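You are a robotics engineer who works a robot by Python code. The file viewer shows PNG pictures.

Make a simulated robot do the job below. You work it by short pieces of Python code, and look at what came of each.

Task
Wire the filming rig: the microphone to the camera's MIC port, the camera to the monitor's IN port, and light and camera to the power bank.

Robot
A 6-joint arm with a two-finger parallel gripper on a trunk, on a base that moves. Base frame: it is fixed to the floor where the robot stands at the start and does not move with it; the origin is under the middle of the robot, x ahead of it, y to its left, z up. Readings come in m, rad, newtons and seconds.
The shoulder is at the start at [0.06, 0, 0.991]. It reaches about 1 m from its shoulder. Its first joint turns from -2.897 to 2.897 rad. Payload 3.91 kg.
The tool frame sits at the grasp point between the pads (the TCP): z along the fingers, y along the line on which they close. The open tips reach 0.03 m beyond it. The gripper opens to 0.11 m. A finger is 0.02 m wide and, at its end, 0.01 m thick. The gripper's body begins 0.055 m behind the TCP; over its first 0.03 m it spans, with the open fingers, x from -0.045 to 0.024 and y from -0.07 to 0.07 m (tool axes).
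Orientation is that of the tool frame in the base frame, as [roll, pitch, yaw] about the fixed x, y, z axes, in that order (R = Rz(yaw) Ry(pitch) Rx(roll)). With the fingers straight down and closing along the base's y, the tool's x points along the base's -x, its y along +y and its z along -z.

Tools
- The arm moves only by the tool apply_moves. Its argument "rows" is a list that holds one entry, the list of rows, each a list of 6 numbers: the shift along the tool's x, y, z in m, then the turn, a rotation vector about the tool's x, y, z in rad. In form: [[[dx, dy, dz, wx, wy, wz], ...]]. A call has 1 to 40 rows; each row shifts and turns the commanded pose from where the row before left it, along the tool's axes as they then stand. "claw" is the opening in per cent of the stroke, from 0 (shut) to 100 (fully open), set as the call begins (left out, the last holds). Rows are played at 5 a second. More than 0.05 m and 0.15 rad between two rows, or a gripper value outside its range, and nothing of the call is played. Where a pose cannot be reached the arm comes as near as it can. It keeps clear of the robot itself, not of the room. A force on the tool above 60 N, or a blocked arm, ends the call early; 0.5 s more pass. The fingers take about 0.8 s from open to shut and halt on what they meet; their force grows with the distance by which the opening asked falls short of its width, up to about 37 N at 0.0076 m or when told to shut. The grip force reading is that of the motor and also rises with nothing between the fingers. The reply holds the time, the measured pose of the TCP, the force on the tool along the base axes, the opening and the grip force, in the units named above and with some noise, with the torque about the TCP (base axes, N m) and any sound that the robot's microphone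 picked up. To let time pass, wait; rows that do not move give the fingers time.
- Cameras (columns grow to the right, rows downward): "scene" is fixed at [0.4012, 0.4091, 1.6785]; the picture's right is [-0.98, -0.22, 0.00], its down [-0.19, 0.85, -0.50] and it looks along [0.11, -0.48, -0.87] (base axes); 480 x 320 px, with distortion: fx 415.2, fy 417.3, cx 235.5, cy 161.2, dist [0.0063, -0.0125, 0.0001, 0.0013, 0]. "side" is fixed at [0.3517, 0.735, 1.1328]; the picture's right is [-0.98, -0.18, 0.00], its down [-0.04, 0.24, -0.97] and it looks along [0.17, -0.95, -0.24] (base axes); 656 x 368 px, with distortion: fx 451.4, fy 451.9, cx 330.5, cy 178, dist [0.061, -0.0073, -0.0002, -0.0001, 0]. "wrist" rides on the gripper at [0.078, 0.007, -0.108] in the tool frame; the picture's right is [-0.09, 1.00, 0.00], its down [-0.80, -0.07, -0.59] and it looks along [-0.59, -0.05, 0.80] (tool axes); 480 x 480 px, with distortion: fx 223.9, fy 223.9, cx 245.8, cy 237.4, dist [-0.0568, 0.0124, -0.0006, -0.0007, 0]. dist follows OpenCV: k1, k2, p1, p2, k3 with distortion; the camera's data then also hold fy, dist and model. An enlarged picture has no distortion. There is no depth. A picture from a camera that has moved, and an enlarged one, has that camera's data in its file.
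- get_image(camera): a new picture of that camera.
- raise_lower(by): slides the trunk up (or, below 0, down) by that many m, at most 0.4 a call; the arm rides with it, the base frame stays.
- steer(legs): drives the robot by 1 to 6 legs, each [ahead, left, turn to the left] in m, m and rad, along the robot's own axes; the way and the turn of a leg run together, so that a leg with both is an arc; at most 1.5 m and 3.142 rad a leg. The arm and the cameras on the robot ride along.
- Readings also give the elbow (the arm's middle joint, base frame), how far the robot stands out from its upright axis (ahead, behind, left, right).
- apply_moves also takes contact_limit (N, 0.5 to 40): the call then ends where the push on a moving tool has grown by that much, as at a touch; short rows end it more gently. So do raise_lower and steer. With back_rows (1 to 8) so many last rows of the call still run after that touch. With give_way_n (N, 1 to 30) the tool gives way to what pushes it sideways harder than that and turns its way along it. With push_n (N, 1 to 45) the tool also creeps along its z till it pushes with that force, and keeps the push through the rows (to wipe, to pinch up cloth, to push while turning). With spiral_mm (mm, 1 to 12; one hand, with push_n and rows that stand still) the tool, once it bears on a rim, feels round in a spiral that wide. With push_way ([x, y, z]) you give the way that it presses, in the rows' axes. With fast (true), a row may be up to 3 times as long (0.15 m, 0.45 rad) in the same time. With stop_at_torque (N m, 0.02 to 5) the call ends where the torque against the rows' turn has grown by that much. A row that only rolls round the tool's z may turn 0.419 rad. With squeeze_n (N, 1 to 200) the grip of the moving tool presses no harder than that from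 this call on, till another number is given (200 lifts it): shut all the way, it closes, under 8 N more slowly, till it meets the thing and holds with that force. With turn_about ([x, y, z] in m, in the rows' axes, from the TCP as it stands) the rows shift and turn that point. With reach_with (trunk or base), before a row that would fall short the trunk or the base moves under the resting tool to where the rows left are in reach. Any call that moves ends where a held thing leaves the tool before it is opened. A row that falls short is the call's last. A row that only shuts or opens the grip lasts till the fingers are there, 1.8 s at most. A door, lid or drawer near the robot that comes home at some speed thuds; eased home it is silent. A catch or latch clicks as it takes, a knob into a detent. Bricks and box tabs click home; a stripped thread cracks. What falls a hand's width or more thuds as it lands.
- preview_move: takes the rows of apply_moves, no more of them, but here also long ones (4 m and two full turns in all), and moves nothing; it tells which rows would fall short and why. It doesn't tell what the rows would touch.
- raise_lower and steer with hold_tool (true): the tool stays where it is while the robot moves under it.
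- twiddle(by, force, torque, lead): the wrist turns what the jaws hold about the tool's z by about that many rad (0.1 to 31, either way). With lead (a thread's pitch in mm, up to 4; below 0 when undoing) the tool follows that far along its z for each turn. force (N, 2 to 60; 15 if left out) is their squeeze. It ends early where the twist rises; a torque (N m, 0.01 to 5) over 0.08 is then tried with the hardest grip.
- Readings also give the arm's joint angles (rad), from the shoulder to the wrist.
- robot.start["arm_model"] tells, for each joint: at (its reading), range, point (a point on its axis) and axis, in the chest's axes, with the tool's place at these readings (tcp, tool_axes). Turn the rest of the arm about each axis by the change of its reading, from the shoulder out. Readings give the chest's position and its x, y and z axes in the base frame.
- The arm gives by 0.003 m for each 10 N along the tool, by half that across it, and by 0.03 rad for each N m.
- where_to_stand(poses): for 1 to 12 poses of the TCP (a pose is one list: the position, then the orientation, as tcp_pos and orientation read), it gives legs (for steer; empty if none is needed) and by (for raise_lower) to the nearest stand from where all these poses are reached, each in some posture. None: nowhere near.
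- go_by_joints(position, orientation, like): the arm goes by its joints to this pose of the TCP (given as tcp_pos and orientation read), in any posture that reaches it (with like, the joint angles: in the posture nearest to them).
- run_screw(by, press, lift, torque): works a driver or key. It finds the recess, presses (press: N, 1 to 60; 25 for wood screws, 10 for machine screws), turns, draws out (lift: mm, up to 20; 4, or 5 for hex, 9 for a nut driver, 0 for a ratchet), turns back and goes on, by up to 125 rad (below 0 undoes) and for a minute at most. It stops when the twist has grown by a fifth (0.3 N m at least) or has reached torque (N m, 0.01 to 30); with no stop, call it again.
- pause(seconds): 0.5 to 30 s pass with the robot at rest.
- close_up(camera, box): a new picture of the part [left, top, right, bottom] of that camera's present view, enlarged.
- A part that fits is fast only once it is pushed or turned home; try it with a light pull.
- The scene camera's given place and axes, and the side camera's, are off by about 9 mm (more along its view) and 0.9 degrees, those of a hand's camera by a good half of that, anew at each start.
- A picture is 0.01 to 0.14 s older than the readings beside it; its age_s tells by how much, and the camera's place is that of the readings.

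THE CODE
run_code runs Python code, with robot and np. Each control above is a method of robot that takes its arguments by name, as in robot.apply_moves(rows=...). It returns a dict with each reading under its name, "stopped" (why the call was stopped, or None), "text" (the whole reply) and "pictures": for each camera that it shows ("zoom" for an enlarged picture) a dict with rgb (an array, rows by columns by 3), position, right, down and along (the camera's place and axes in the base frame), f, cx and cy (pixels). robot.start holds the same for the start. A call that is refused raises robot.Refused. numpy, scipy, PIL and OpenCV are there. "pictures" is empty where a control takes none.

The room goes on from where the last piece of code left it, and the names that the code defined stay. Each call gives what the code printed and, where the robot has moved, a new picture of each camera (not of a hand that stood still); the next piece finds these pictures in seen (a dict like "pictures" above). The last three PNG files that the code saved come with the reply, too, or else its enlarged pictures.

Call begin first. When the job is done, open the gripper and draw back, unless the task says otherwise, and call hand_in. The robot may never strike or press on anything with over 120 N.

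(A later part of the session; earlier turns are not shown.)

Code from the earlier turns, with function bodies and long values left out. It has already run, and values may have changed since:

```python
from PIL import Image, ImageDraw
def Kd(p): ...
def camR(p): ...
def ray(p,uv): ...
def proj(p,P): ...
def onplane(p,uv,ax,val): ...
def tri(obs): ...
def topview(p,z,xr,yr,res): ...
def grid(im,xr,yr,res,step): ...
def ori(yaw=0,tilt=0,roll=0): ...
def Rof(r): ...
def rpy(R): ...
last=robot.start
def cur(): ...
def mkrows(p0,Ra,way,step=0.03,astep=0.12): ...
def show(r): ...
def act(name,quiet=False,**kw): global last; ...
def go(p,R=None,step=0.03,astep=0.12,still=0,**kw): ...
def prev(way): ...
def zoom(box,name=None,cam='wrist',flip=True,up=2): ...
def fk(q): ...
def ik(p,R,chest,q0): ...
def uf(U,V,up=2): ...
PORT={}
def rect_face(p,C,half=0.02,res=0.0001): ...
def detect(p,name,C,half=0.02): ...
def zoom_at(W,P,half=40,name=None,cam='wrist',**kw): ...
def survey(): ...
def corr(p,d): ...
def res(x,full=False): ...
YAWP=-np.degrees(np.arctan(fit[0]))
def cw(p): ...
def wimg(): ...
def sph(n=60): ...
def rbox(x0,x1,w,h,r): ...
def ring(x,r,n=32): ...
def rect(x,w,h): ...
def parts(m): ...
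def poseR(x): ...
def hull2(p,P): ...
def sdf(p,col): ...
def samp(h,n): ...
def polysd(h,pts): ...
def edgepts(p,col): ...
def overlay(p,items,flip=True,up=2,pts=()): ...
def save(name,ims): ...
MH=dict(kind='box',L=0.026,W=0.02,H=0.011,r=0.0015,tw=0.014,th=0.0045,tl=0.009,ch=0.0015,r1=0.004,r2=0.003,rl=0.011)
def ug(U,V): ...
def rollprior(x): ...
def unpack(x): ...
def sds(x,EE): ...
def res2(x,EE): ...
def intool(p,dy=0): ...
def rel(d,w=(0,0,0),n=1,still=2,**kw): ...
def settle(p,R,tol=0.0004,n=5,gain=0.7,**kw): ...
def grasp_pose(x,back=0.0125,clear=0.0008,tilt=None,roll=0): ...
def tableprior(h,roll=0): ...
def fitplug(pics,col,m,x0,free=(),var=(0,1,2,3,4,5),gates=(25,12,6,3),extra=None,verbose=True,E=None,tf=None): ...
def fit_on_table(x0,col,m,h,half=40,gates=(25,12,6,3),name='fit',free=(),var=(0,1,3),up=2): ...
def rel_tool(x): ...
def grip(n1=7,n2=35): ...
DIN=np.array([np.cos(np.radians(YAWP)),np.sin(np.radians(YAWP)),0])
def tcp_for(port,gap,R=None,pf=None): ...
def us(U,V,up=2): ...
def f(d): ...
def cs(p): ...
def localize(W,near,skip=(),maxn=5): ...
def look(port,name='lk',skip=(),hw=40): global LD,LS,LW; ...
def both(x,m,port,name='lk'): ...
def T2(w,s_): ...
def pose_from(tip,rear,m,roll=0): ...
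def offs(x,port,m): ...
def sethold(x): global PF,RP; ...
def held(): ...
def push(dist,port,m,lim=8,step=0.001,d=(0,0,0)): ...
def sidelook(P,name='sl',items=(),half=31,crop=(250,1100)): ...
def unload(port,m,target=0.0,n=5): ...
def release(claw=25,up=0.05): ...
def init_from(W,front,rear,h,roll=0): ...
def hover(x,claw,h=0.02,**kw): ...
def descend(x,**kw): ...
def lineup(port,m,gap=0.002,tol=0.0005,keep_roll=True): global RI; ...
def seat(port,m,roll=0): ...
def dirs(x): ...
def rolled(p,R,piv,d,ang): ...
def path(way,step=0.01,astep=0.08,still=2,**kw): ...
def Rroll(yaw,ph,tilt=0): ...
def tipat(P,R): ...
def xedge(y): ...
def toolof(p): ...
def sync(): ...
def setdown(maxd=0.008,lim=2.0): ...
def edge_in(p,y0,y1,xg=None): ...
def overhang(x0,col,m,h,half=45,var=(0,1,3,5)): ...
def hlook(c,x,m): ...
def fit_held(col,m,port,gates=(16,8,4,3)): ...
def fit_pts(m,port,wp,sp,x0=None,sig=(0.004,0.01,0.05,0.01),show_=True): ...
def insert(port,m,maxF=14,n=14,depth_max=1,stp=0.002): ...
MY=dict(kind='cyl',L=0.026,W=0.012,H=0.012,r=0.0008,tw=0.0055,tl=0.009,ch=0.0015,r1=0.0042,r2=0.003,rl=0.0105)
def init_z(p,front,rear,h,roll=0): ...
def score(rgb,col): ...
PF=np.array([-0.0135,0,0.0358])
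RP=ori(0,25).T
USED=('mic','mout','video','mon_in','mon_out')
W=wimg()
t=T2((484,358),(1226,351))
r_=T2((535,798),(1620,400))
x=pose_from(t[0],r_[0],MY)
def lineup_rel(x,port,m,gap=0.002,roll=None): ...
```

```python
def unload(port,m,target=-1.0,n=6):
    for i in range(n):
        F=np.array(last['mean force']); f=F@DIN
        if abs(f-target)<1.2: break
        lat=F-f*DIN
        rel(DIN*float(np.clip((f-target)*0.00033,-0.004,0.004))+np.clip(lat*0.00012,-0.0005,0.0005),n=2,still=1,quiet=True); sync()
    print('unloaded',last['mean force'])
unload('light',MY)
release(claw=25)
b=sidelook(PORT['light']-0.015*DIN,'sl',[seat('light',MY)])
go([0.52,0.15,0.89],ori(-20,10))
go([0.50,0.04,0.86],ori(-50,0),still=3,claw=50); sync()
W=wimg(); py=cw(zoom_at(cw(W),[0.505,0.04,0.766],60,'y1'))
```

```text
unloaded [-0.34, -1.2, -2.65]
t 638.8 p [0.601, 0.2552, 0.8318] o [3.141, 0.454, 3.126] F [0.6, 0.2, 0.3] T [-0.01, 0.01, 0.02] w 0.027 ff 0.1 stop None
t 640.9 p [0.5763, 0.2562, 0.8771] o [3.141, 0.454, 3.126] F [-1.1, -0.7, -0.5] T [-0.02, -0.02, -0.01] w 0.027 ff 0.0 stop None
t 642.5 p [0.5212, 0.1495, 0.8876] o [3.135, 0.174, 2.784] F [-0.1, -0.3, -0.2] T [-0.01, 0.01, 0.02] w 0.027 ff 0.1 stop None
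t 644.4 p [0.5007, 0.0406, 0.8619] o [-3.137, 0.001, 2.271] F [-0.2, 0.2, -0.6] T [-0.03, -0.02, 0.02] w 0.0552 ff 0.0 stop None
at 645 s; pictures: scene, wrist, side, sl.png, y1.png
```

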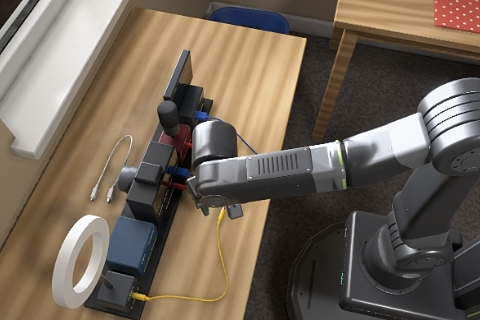

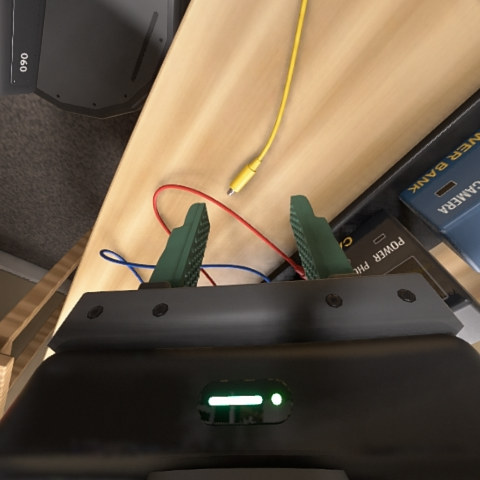

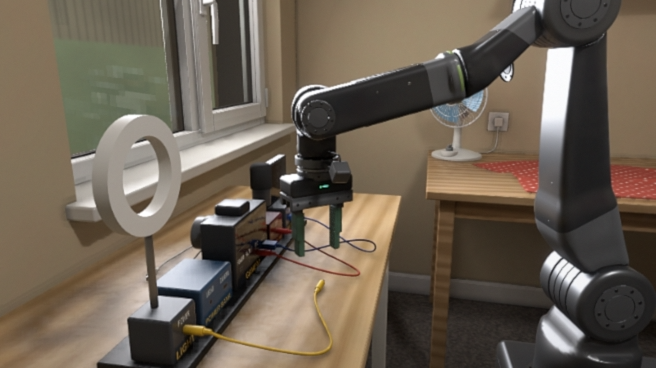

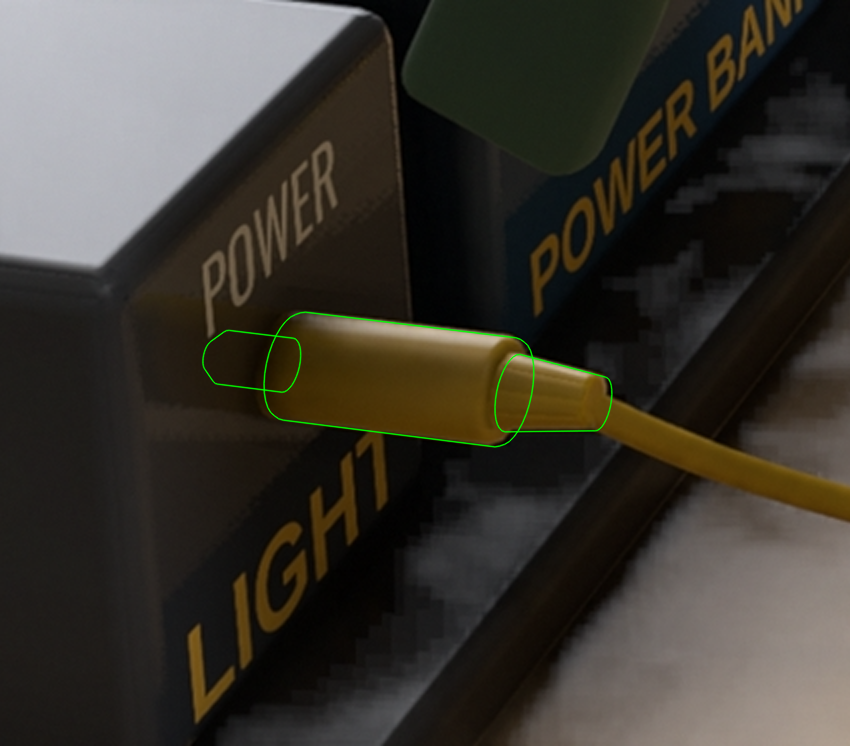

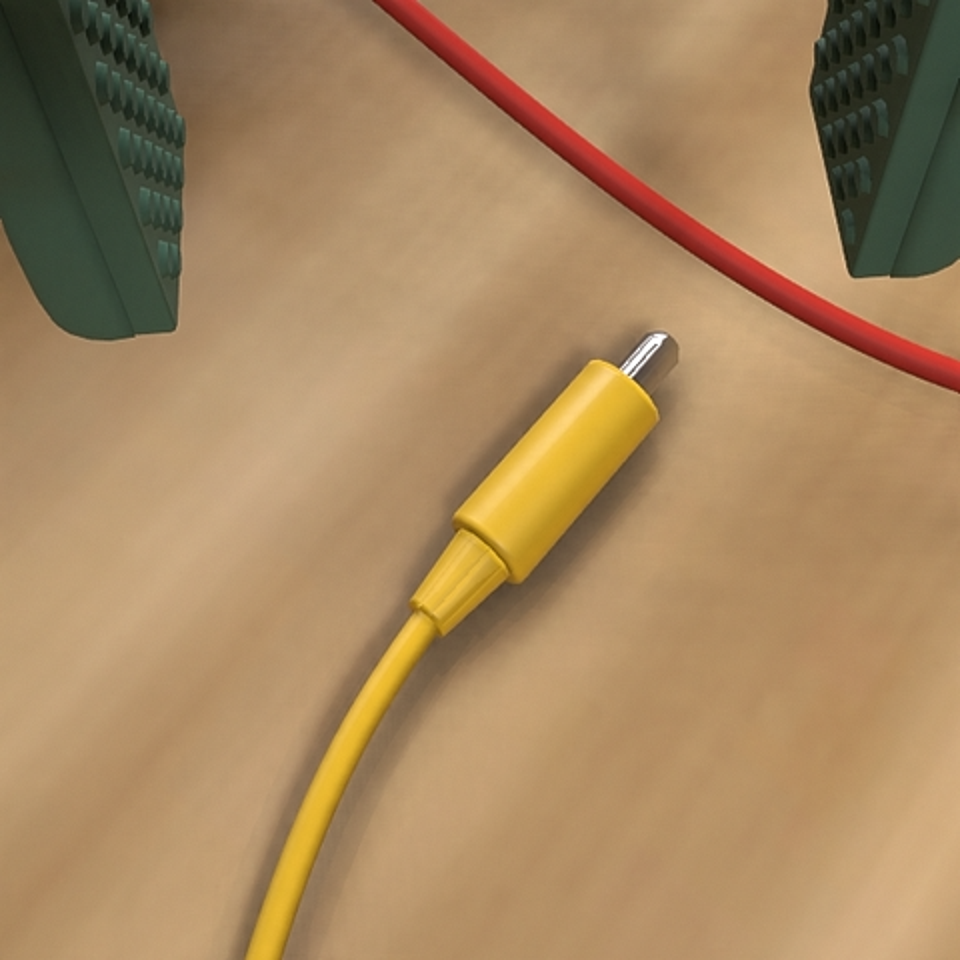

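```python
yB,mB=fitplug([py],'yellow',MY,init_z(py,(632,383),(425,618),0.0055),var=(0,1,3),gates=(10,5,3))
hover(yB,24,back=0.0135); sync()
y2,mm,p=fit_on_table(yB,'yellow',MY,0.0055,up=1,name='f2')
xg=(yB+y2)/2
if descend(xg,back=0.0135):
    sync(); y3,mm,p=fit_on_table(xg,'yellow',MY,0.0055,up=1,name='f3'); rel_tool(y3); print(last['mean force'])
    grip(6,35)
```

```text
pos [0.4964 0.0213 0.7652] ypr [-94.9   0.    0. ] n [148] med 0.47 {}
t 646.8 p [0.4975, 0.0467, 0.8517] o [3.134, 0.434, 1.484] F [0.6, 0.7, -0.3] T [-0.02, -0.02, 0.02] w 0.0261 ff 0.1 stop None
t 649.2 p [0.4996, 0.0465, 0.8128] o [-3.138, 0.437, 1.49] F [0.0, -0.6, 0.0] T [0.01, -0.01, -0.01] w 0.0261 ff 0.0 stop None
pos [0.4964 0.0208 0.7652] ypr [-94.8   0.    0. ] n [287] med 0.53 {}
t 651.7 p [0.4994, 0.0475, 0.7945] o [-3.138, 0.437, 1.49] F [0.2, 0.1, 0.3] T [0.02, -0.01, 0.0] w 0.0261 ff 0.0 stop None
settled 1 err mm [0.6 0.2 0.2] deg [ 0.09  0.18 -0.33]
t 652.6 p [0.4992, 0.0473, 0.7921] o [-3.138, 0.435, 1.482] F [0.2, 0.6, -0.8] T [0.02, -0.01, 0.0] w 0.0261 ff 0.1 stop None
pos [0.4966 0.0209 0.7652] ypr [-94.9   0.    0. ] n [279] med 0.4 {}
plug in tool [-12.7  -0.1  35.6] axis [-0.907  0.004  0.421] tilt 24.9
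[-0.54, 0.2, -0.39]
t 655.3 p [0.4984, 0.0475, 0.7926] o [3.141, 0.436, 1.482] F [0.9, -0.1, 0.0] T [-0.01, 0.01, 0.02] w 0.0102 ff 13.3 stop None
t 656.2 p [0.4988, 0.0472, 0.7923] o [3.141, 0.436, 1.482] F [0.5, 1.7, 2.0] T [0.02, 0.03, 0.0] w 0.0095 ff 34.7 stop None
at 656 s; pictures: scene, wrist, side, f2.png, f3.png
```

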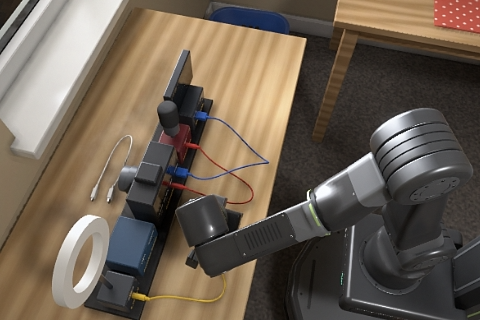

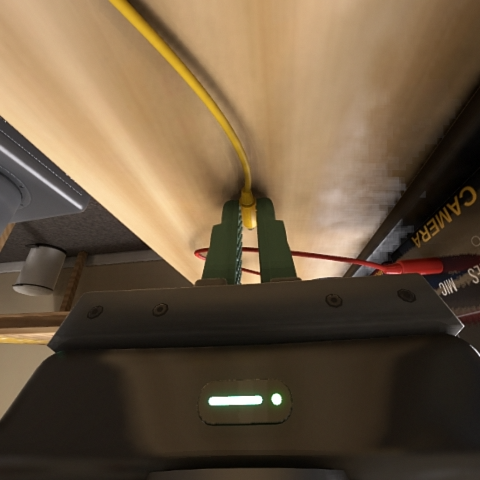

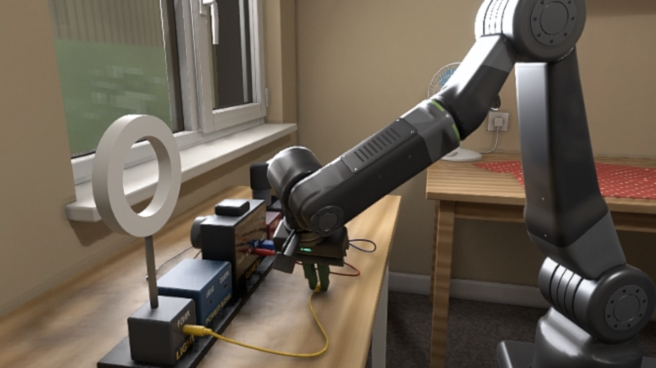

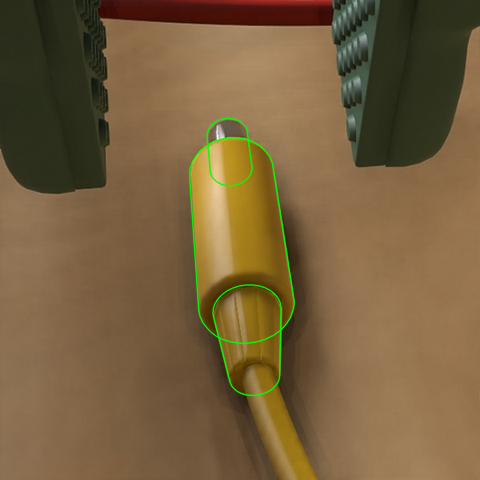

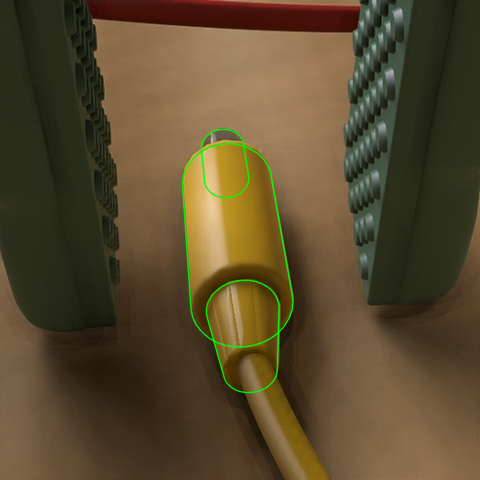

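```python
PF=np.array([-0.013,0,0.0357]); RP=ori(0,25).T
rel([0,0.015,0.006],n=3,still=0)
rel([0.003,0.01,0.04],n=5,still=1)
RI=ori(YAWP,25)
path([([0.53,0.11,0.845],ori(-50,25)),(tcp_for('blight',0.05)+[0,0,0.003],RI)],step=0.01,astep=0.08)
pt=tcp_for('blight',0.018)
go(pt,RI,step=0.006,still=3); sync()
USED=('mic','mout','video','mon_in','mon_out','light')
look('blight',skip=USED); x=held(); offs(x,'blight',MY); both(x,MY,'blight')
```

```text
t 657.1 p [0.4996, 0.0625, 0.7987] o [-3.142, 0.439, 1.48] F [0.9, 0.8, -0.4] T [0.03, 0.0, 0.04] w 0.0095 ff 35.4 stop None
t 658.5 p [0.5018, 0.0732, 0.8389] o [-3.142, 0.436, 1.483] F [-0.2, 1.1, 0.6] T [-0.03, 0.03, 0.04] w 0.0095 ff 35.5 stop None
t 663.2 p [0.548, 0.1852, 0.8336] o [-3.139, 0.441, 3.114] F [0.2, -0.6, -0.1] T [0.01, 0.0, 0.0] w 0.0095 ff 35.2 stop None
t 665.1 p [0.5833, 0.184, 0.8337] o [-3.137, 0.436, 3.122] F [-0.8, 0.6, 0.0] T [-0.03, -0.03, 0.02] w 0.0095 ff 35.2 stop None
loc ['bcam', 'cpow', 'phones'] [-1.6  0.3 -0.9 -0.4 -1.8 -0.2] res 0.2
tip gap 7.0 lat -0.02 z 1.93 | yaw 0.2 pitch(down) 0.0 roll -0.2
at 666 s; pictures: scene, wrist, side, lk.png
```

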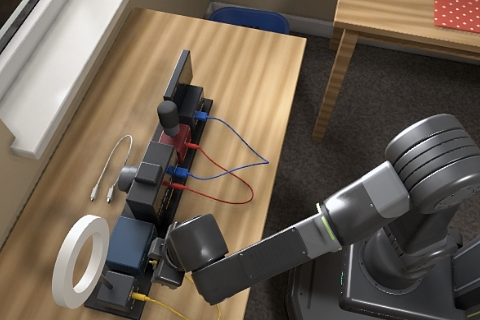

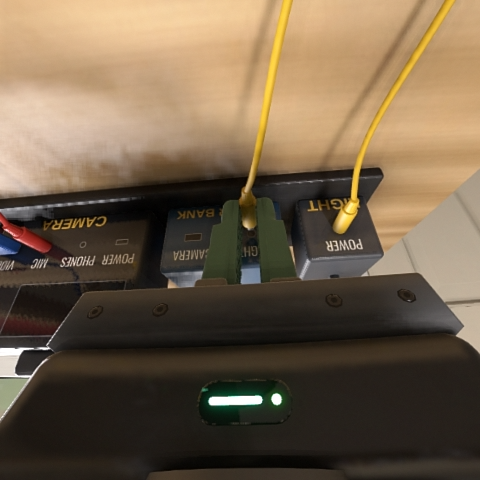

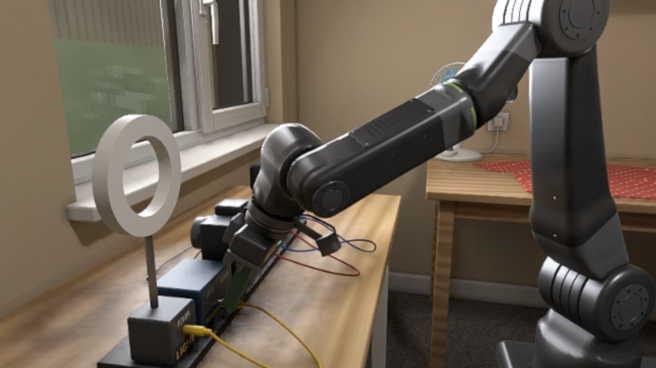

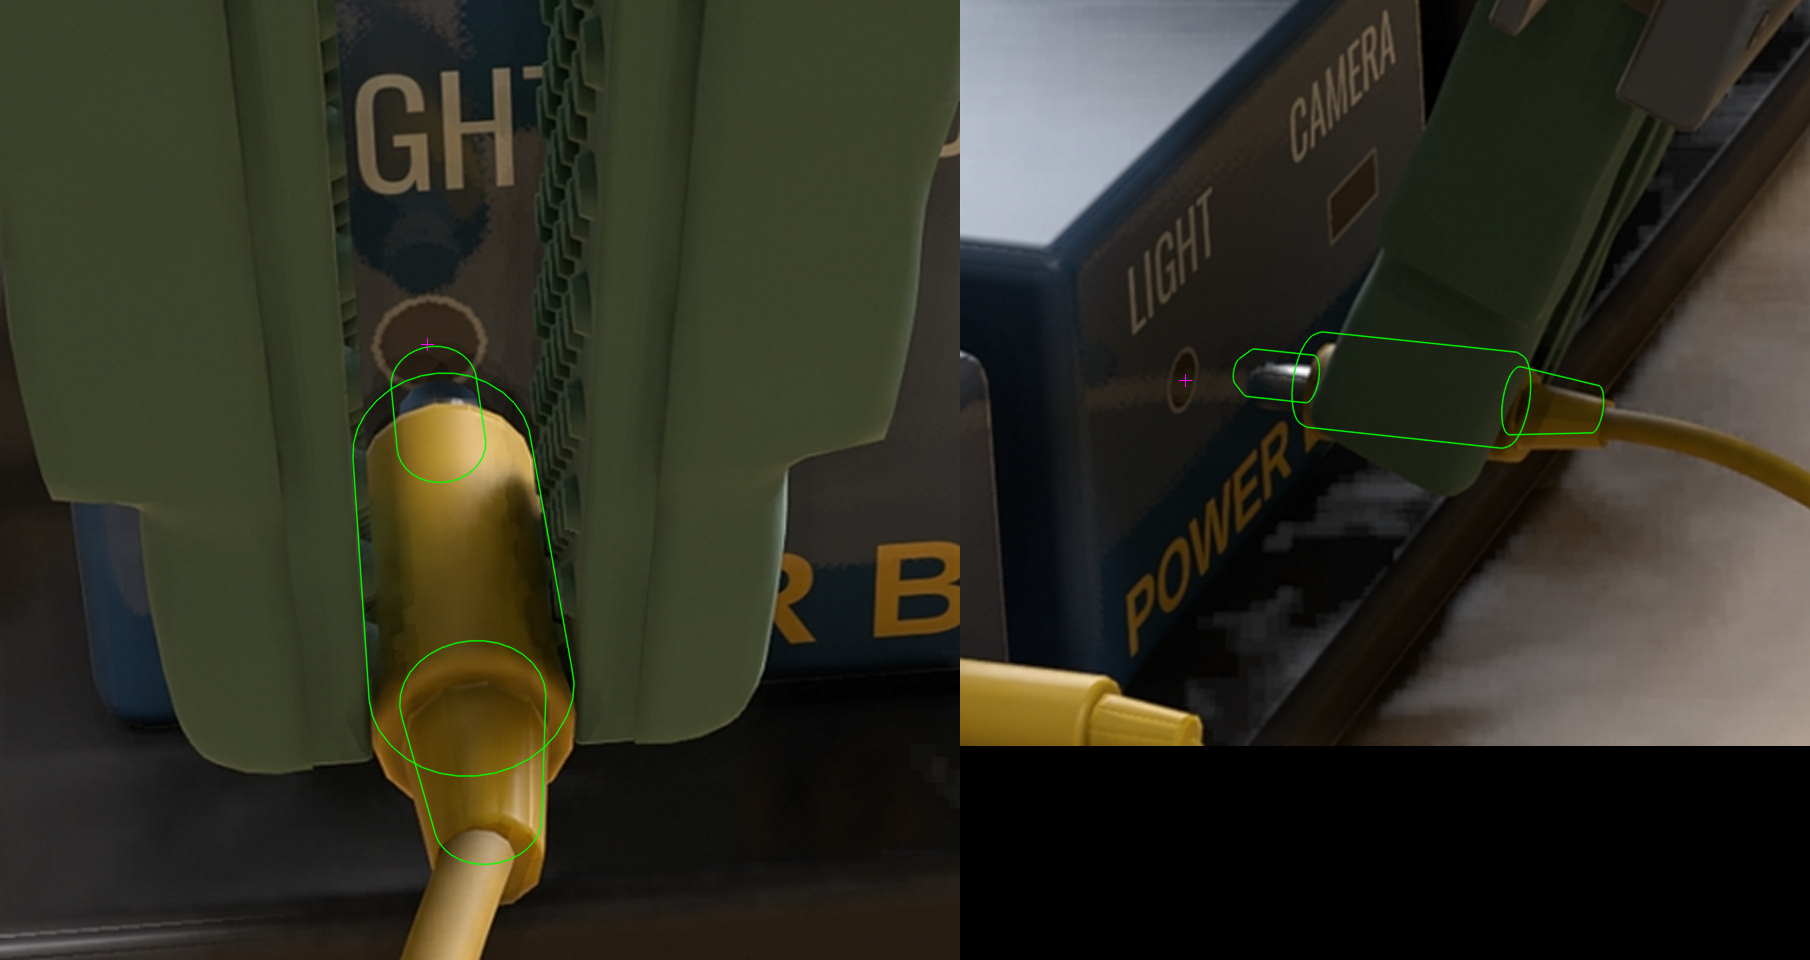

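```python
t=T2((438,415),(1245,384)); r_=T2((490,862),(1603,423)); print(t,r_)
x=pose_from(t[0],r_[0],MY); offs(x,'blight',MY)
lineup_rel(x,'blight',MY)
xt=np.r_[PORT['blight']-(MY['tl']+0.002)*DIN,np.radians(YAWP),0,0]
look('blight',skip=USED); both(xt,MY,'blight'); sethold(xt)
insert('blight',MY,maxF=13)
```

```text
(array([0.6184, 0.1828, 0.8046]), array([0.0005, 0.0005])) (array([0.5732, 0.1841, 0.8052]), array([0., 0.]))
len 0.045264237413365785
tip gap 7.7 lat -0.35 z -0.39 | yaw -0.2 pitch(down) 0.7 roll 0.0
PF [-11.4114  -0.2534  37.3967] axis [-0.9008 -0.0074  0.4341]
tip gap 3.5 lat -0.23 z -1.14 | yaw -0.3 pitch(down) 0.2 roll 0.2
loc ['bcam', 'cpow', 'phones'] [ 0.  -0.   0.1 -0.   0.2 -0.8] res 0.2
PF [-13.2097  -0.0756  37.0229] axis [-0.9022 -0.0025  0.4314]
stop:  F [0.2, 0.0, 0.8] mean [-0.05, 0.03, -0.18] T [0.0, -0.03, 0.0] [] tip gap -1.5 lat 0.19 z -0.10 | yaw 0.0 pitch(down) 0.0 roll 0.0
stop:  F [-0.5, -0.9, -1.1] mean [-0.73, -0.32, -0.77] T [-0.02, 0.02, -0.05] [] tip gap -0.6 lat 0.15 z -1.21 | yaw 0.1 pitch(down) 0.2 roll 0.1
stop:  F [-3.0, 0.7, -0.6] mean [-2.14, 0.31, -0.89] T [0.02, 0.11, -0.01] [] tip gap -3.0 lat 0.17 z -0.58 | yaw 0.1 pitch(down) 0.3 roll -0.0
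stop:  F [-3.7, 0.7, -1.2] mean [-4.82, -0.04, -1.09] T [0.02, 0.17, 0.0] [] tip gap -4.6 lat 0.62 z -0.69 | yaw 0.0 pitch(down) 0.5 roll 0.1
stop:  F [-6.8, -0.7, 0.0] mean [-7.09, -0.37, -0.99] T [-0.04, 0.24, -0.01] [] tip gap -7.0 lat 0.51 z -0.77 | yaw 0.1 pitch(down) 0.6 roll -0.0
stop:  F [-8.9, 0.3, -0.7] mean [-9.14, 0.49, -1.32] T [0.03, 0.27, 0.01] [] tip gap -7.6 lat -0.05 z 0.10 | yaw 0.2 pitch(down) 0.6 roll 0.1
stop:  F [-8.4, 0.4, 0.6] mean [-8.37, 1.01, -0.39] T [0.02, 0.24, 0.06] [] tip gap -8.6 lat 0.68 z -1.07 | yaw 0.2 pitch(down) 0.6 roll 0.1
stop:  F [-8.4, 1.5, -1.3] mean [-8.64, 0.82, -1.37] T [0.04, 0.26, 0.02] ['heard: snap'] tip gap -10.4 lat 0.05 z -0.80 | yaw 0.1 pitch(down) 0.6 roll 0.1
stop:  F [-12.7, 0.9, 1.5] mean [-13.19, 0.13, 0.5] T [0.01, 0.34, -0.04] [] tip gap -10.4 lat -0.03 z -0.88 | yaw 0.1 pitch(down) 0.7 roll -0.0
snap True
at 678 s; pictures: scene, wrist, side, lk.png
```

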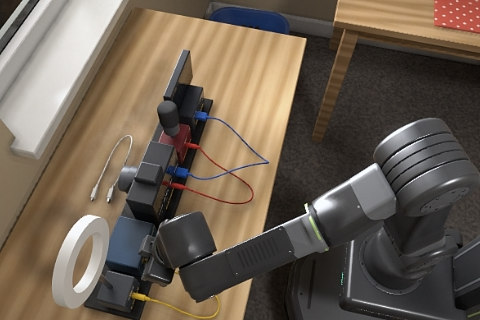

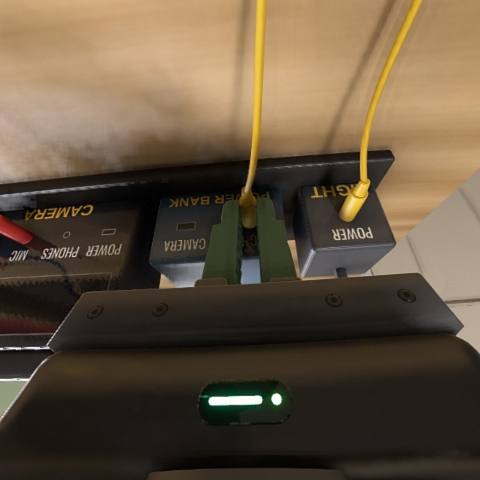

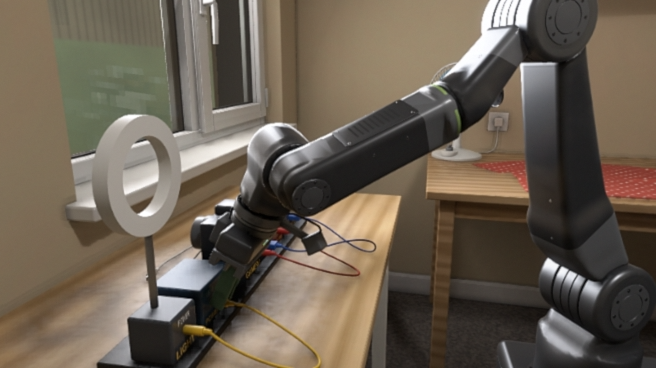

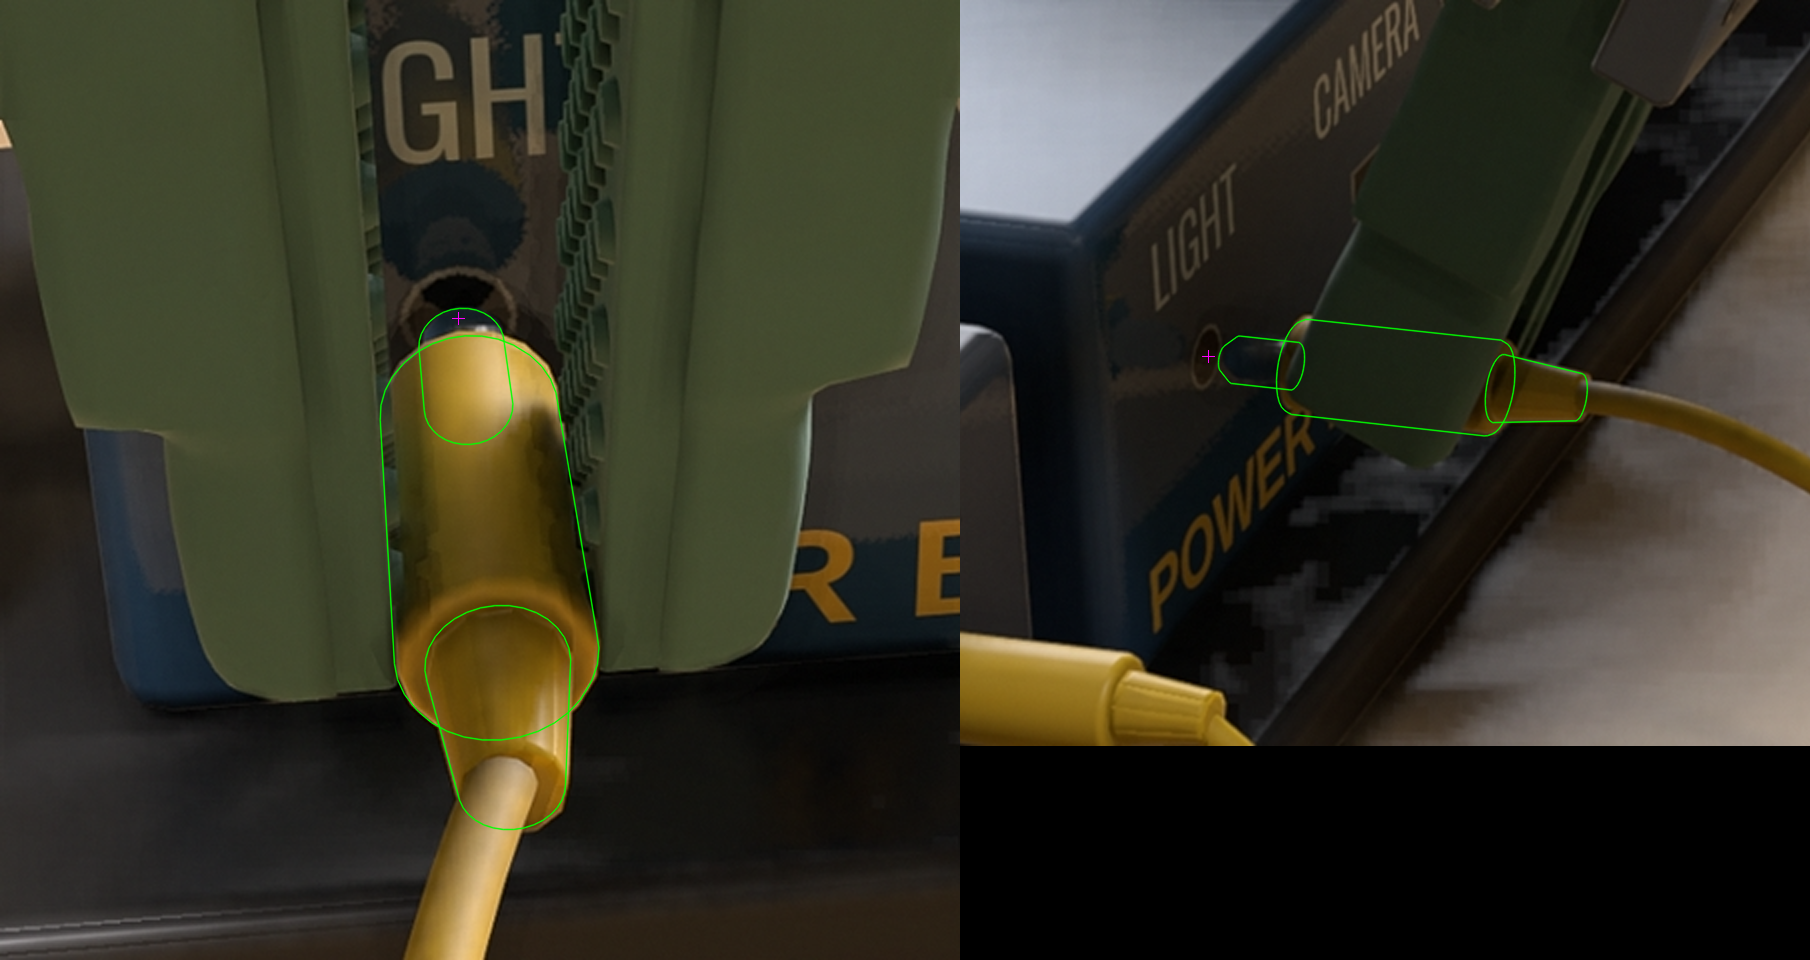

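```python
import inspect
print(cur())
unload('blight',MY)
release(claw=25)
sidelook(PORT['blight']-0.015*DIN,'sl',[seat('blight',MY)])
print(last.get('text'))
print(MH,MY)
```

```text
(array([0.6001, 0.1836, 0.8323]), array([[-0.9075,  0.0223,  0.4195],
       [ 0.0196,  0.9998, -0.0107],
       [-0.4196, -0.0014, -0.9077]]))
unloaded [-0.54, 1.65, -0.51]
t 683.1 p [0.6005, 0.1827, 0.8326] o [-3.141, 0.443, 3.12] F [0.2, 0.3, -0.4] T [-0.03, -0.01, 0.0] w 0.0279 ff 0.1 stop None
t 685.2 p [0.5793, 0.1853, 0.8772] o [3.14, 0.444, 3.12] F [0.2, 0.2, -0.4] T [0.02, 0.01, 0.0] w 0.0279 ff 0.0 stop None
clock: 685.2
tcp_pos: [0.5793, 0.1853, 0.8772]
orientation: [3.14, 0.444, 3.12]
ft_force: [0.2, 0.2, -0.4]
mean force: [-0.29, 0.06, 0.31]
ft_torque: [0.02, 0.01, 0.0]
width: 0.0279
finger_force: 0.0
joint angles: [-0.541, 0.424, 0.0, 1.454, -0.295, 0.902, 0.703]
elbow: [0.1706, 0.0699, 1.2044]
joints allow a turn about the tool's z of: [2.269, -3.665]
trunk travel left (down, up): [-0.204, 0.336]
robot x, y, heading: [0.0006, -0.0018, 0.001]
stands out: [0.602, 0.28, 0.295, 0.28]
chest position: [-0.0011, 0.0007, 0.79]
chest axes: [[1.0, 0.0, -0.0008], [0.0, 1.0, -0.0007], [0.0008, 0.0007, 1.0]]
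{'kind': 'box', 'L': 0.026, 'W': 0.02, 'H': 0.01, 'r': 0.0015, 'tw': 0.014, 'th': 0.0045, 'tl': 0.009, 'ch': 0.0015, 'r1': 0.004, 'r2': 0.003, 'rl': 0.0102} {'kind': 'cyl', 'L': 0.026, 'W': 0.011, 'H': 0.011, 'r': 0.0008, 'tw': 0.0055, 'tl': 0.009, 'ch': 0.0015, 'r1': 0.0039, 'r2': 0.0027, 'rl': 0.01}
at 685 s; pictures: scene, wrist, side, sl.png
```

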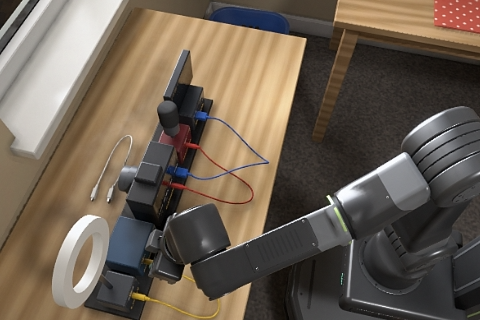

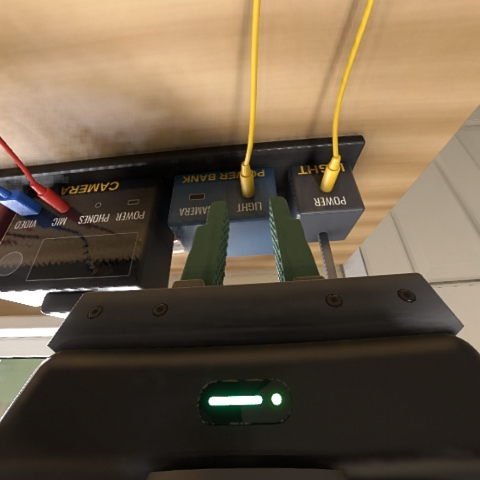

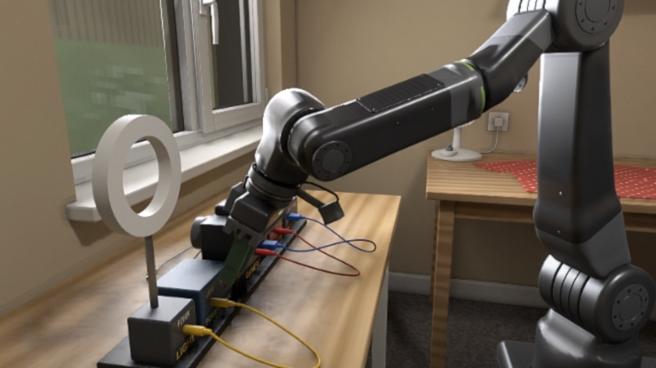

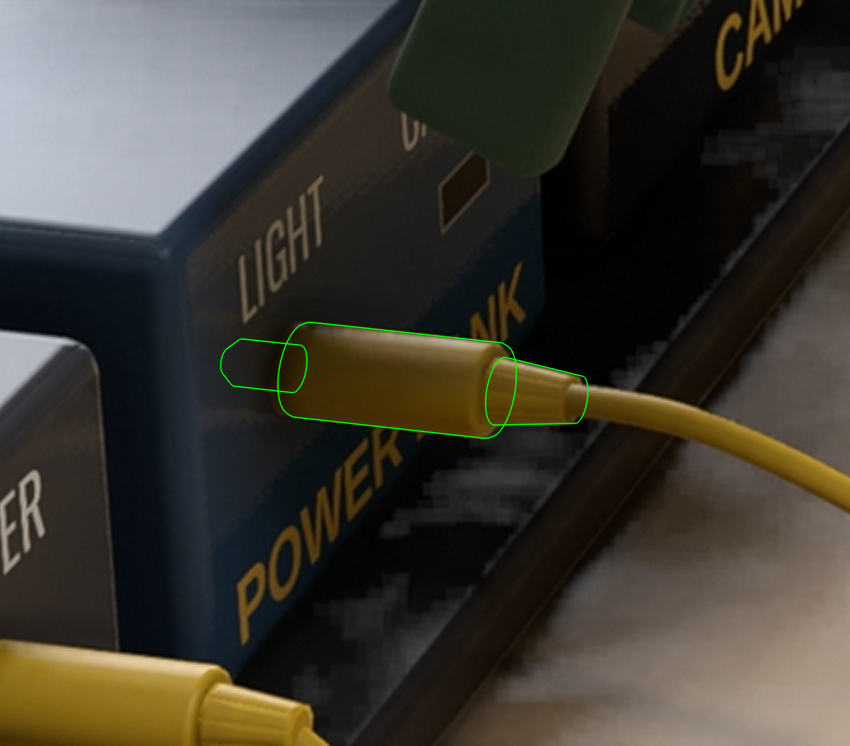

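```python
USED=tuple(USED)+('blight',)
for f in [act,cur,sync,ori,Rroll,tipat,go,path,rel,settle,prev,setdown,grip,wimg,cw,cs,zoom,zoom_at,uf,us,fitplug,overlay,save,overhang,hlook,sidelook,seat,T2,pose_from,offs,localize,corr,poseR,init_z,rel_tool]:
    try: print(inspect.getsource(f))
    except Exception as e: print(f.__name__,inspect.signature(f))
print(USED, PORT)
z=zoom([70,120,160,215],'z','scene')
```

```text
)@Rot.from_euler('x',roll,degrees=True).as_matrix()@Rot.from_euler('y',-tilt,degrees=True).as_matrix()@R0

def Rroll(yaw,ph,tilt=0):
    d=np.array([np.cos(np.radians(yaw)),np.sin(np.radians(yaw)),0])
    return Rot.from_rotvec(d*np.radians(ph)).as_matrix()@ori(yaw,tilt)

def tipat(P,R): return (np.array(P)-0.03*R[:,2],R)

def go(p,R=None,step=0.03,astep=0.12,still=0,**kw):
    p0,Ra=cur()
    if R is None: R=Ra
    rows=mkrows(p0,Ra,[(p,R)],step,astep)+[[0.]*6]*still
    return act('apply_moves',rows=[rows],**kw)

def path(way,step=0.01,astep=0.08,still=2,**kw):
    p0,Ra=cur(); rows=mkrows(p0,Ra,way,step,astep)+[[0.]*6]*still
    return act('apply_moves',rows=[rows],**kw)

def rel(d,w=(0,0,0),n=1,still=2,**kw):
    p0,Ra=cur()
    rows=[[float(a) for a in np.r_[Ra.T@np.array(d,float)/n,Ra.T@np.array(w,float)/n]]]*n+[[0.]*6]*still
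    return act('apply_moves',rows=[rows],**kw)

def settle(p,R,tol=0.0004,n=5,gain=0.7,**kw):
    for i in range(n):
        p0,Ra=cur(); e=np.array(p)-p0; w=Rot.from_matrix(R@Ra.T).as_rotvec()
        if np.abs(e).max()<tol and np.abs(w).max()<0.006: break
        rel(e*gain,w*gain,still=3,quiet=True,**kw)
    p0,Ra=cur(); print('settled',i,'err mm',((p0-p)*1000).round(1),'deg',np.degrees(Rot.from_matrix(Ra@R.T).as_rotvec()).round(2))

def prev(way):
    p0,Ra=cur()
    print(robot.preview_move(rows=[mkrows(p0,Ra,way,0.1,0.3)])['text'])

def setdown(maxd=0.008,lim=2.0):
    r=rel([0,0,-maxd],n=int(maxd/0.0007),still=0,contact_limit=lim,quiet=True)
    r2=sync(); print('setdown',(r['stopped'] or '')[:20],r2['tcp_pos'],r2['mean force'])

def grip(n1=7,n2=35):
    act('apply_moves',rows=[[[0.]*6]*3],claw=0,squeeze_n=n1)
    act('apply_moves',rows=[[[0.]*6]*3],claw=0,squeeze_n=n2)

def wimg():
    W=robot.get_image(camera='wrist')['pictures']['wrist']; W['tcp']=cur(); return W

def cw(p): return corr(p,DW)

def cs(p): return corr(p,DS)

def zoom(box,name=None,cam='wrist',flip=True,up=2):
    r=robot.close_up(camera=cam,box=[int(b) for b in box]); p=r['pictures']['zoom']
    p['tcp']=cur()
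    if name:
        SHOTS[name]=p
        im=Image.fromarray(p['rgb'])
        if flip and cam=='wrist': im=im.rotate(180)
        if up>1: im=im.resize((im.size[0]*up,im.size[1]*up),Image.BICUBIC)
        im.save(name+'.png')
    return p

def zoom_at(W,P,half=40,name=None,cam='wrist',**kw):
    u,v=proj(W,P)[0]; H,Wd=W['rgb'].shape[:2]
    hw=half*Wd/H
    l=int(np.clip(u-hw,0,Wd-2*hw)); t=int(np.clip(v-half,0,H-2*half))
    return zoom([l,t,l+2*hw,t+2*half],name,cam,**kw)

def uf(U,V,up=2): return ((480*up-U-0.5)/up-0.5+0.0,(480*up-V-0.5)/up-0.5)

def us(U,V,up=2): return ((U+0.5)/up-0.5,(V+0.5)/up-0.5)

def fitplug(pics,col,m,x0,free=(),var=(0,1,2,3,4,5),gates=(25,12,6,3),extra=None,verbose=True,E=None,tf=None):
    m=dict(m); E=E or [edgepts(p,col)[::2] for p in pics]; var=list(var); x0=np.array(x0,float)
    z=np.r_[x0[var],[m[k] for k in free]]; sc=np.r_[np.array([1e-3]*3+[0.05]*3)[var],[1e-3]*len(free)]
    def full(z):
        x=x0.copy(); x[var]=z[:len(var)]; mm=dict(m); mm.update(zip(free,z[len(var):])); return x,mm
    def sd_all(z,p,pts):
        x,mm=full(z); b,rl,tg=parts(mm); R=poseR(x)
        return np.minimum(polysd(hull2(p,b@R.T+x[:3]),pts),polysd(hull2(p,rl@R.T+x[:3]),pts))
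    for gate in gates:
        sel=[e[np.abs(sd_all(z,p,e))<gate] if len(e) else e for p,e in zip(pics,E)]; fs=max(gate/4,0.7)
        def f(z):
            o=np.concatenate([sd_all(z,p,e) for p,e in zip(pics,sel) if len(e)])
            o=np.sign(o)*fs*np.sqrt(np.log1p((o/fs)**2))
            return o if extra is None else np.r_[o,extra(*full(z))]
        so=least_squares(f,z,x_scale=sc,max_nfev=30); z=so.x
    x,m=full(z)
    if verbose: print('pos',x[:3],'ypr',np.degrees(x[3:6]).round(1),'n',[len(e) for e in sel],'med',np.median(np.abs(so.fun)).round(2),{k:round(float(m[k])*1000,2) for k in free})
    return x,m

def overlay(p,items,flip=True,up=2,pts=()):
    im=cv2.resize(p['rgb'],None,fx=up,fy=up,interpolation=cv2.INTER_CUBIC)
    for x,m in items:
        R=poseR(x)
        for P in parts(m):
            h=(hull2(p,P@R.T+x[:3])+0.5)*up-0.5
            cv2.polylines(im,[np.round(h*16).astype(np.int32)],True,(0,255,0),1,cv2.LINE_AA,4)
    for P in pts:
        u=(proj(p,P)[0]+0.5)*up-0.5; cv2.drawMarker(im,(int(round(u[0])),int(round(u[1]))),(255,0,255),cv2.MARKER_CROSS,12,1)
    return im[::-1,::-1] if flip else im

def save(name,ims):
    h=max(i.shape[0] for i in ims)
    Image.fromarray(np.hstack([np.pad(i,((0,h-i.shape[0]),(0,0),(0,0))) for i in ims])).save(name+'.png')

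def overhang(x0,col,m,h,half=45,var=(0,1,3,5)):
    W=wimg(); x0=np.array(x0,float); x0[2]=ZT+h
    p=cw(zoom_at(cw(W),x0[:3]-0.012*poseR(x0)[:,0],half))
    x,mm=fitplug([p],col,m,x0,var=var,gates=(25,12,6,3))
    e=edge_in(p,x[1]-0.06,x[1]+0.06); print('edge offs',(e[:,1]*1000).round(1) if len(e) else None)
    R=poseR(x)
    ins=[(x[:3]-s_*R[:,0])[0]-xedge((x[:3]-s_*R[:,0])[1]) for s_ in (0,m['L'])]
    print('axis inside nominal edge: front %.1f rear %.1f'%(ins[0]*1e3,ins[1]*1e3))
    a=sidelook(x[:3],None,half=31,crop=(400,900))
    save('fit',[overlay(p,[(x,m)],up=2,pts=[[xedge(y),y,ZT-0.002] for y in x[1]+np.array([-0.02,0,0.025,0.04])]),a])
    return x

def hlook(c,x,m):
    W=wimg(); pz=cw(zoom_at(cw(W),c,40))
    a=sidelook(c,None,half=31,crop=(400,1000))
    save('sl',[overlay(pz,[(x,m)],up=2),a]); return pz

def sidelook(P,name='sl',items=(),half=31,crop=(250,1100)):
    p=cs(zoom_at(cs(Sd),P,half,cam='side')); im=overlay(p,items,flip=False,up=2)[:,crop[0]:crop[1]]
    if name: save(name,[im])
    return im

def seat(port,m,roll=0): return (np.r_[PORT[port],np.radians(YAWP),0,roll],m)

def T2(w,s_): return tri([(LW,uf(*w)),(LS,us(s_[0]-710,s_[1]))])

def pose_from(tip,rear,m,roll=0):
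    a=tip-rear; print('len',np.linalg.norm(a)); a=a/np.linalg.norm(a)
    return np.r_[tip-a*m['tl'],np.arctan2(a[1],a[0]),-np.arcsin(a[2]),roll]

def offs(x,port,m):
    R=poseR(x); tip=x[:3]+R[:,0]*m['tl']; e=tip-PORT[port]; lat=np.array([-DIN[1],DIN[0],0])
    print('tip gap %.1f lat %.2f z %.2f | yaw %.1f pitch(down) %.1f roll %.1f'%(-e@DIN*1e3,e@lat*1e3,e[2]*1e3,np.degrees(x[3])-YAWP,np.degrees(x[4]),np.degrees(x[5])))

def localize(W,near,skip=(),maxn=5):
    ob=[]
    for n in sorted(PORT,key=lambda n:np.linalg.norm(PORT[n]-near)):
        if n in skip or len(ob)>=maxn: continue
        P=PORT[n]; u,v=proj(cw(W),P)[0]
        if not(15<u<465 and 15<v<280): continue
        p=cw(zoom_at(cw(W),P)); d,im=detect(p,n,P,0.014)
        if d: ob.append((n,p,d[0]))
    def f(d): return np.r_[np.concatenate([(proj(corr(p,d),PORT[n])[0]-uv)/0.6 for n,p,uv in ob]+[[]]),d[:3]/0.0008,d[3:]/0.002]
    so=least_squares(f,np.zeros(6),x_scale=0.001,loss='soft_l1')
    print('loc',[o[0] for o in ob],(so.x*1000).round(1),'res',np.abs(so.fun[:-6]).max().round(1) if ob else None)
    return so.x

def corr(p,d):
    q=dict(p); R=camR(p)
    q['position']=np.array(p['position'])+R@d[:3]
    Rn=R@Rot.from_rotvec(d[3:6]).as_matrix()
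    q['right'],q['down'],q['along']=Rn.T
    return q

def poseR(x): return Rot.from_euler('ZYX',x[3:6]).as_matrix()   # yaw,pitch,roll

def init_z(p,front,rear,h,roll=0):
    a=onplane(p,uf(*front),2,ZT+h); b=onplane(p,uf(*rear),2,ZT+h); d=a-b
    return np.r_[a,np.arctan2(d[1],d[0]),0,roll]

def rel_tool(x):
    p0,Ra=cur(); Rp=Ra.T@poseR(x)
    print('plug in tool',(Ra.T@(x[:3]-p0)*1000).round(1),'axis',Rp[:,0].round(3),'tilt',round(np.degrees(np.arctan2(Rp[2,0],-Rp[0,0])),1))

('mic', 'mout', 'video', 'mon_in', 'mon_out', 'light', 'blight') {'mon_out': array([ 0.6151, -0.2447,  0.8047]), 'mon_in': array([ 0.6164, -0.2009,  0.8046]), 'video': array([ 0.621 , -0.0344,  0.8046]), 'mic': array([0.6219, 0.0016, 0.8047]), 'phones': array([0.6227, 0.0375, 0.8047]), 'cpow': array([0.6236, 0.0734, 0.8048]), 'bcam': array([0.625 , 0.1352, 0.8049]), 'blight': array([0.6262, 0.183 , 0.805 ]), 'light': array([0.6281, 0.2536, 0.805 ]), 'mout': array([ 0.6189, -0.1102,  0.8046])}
at 685 s; pictures: z.png
```

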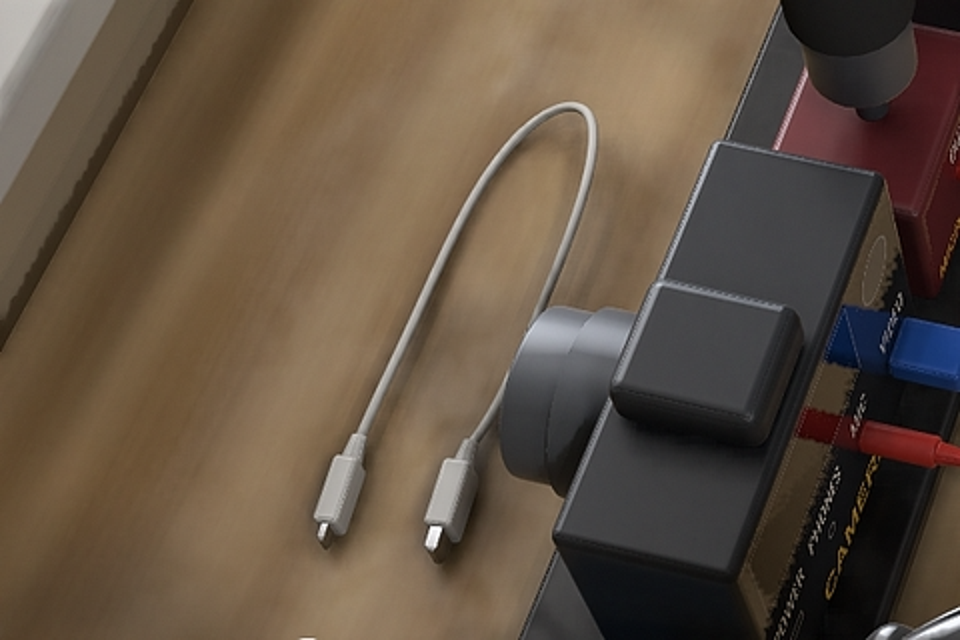

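```python
path([([0.54,0.16,0.93],ori(0,20)),([0.54,0.08,0.95],ori(0,10))],step=0.025)
act('raise_lower',by=0.16)
prev([([0.76,0.02,1.03],ori(45,0)),([0.80,0.06,1.0],ori(90,0))])
path([([0.74,0.02,1.05],ori(45,0)),([0.80,0.06,1.0],ori(90,0))],step=0.025,astep=0.1)
print(last['joint angles'] if 'joint angles' in last else last.keys())
```

```text
t 687.2 p [0.5394, 0.0785, 0.9481] o [3.141, 0.177, -3.137] F [-0.1, 0.4, 0.7] T [0.01, 0.0, -0.01] w 0.0279 ff 0.0 stop None
t 689.7 p [0.5383, 0.0778, 1.1081] o [-3.14, 0.177, -3.137] F [-0.2, 0.2, -0.3] T [-0.04, 0.0, -0.01] w 0.0279 ff 0.1 stop None
every row is in reach
t 693.8 p [0.8005, 0.0614, 0.9984] o [-3.14, 0.003, -1.576] F [-0.8, -0.2, -0.4] T [0.0, 0.01, -0.02] w 0.0279 ff 0.1 stop None
[-0.168, 1.18, 0.0, 0.119, 0.003, 1.84, -1.398]
at 694 s; pictures: scene, wrist, side
```

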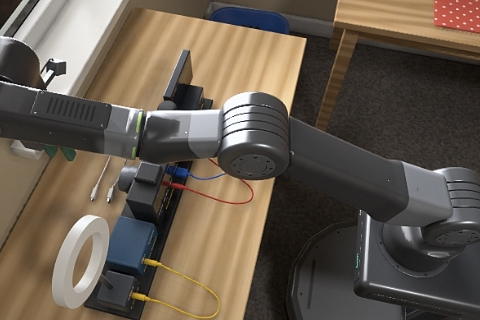

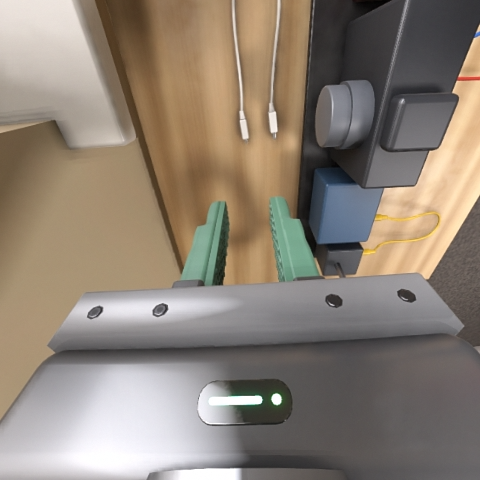

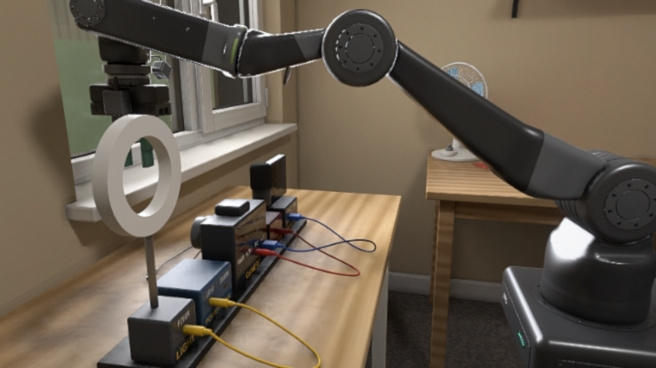

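```python
act('raise_lower',by=0.12,hold_tool=True); print(last['joint angles'], last['chest position'] if 'chest position' in last else '')
W1=wimg(); Z1=cw(zoom([215,85,300,170],'z1'))
Image.fromarray(W1['rgb']).resize((960,960),Image.BICUBIC).save('w1.png')
for n,f,r_,h in [('A',(274,131),(272,112),0.0085),('C',(245,135),(242,117),0.007)]:
    print(n,init_from(W1,f,r_,h,np.pi/2))
print(list(last.keys()))
```

```text
t 696.1 p [0.8021, 0.0615, 0.9982] o [-3.141, 0.003, -1.578] F [-0.5, -0.3, -0.1] T [0.02, 0.02, -0.02] w 0.0279 ff 0.0 stop None
[-0.168, 1.196, 0.0, 0.419, 0.003, 1.524, -1.398] [0.0022, 0.0003, 1.0679]
A [0.7629 0.052  0.7682 1.6571 0.     1.5708]
C [0.8034 0.054  0.7667 1.6501 0.     1.5708]
['stopped', 'text', 'clock', 'tcp_pos', 'orientation', 'ft_force', 'ft_torque', 'width', 'finger_force', 'joint angles', 'elbow', 'trunk travel left (down, up)', 'robot x, y, heading', 'stands out', 'chest position', 'chest axes', 'pictures']
at 696 s; pictures: scene, wrist, side, z1.png, w1.png
```

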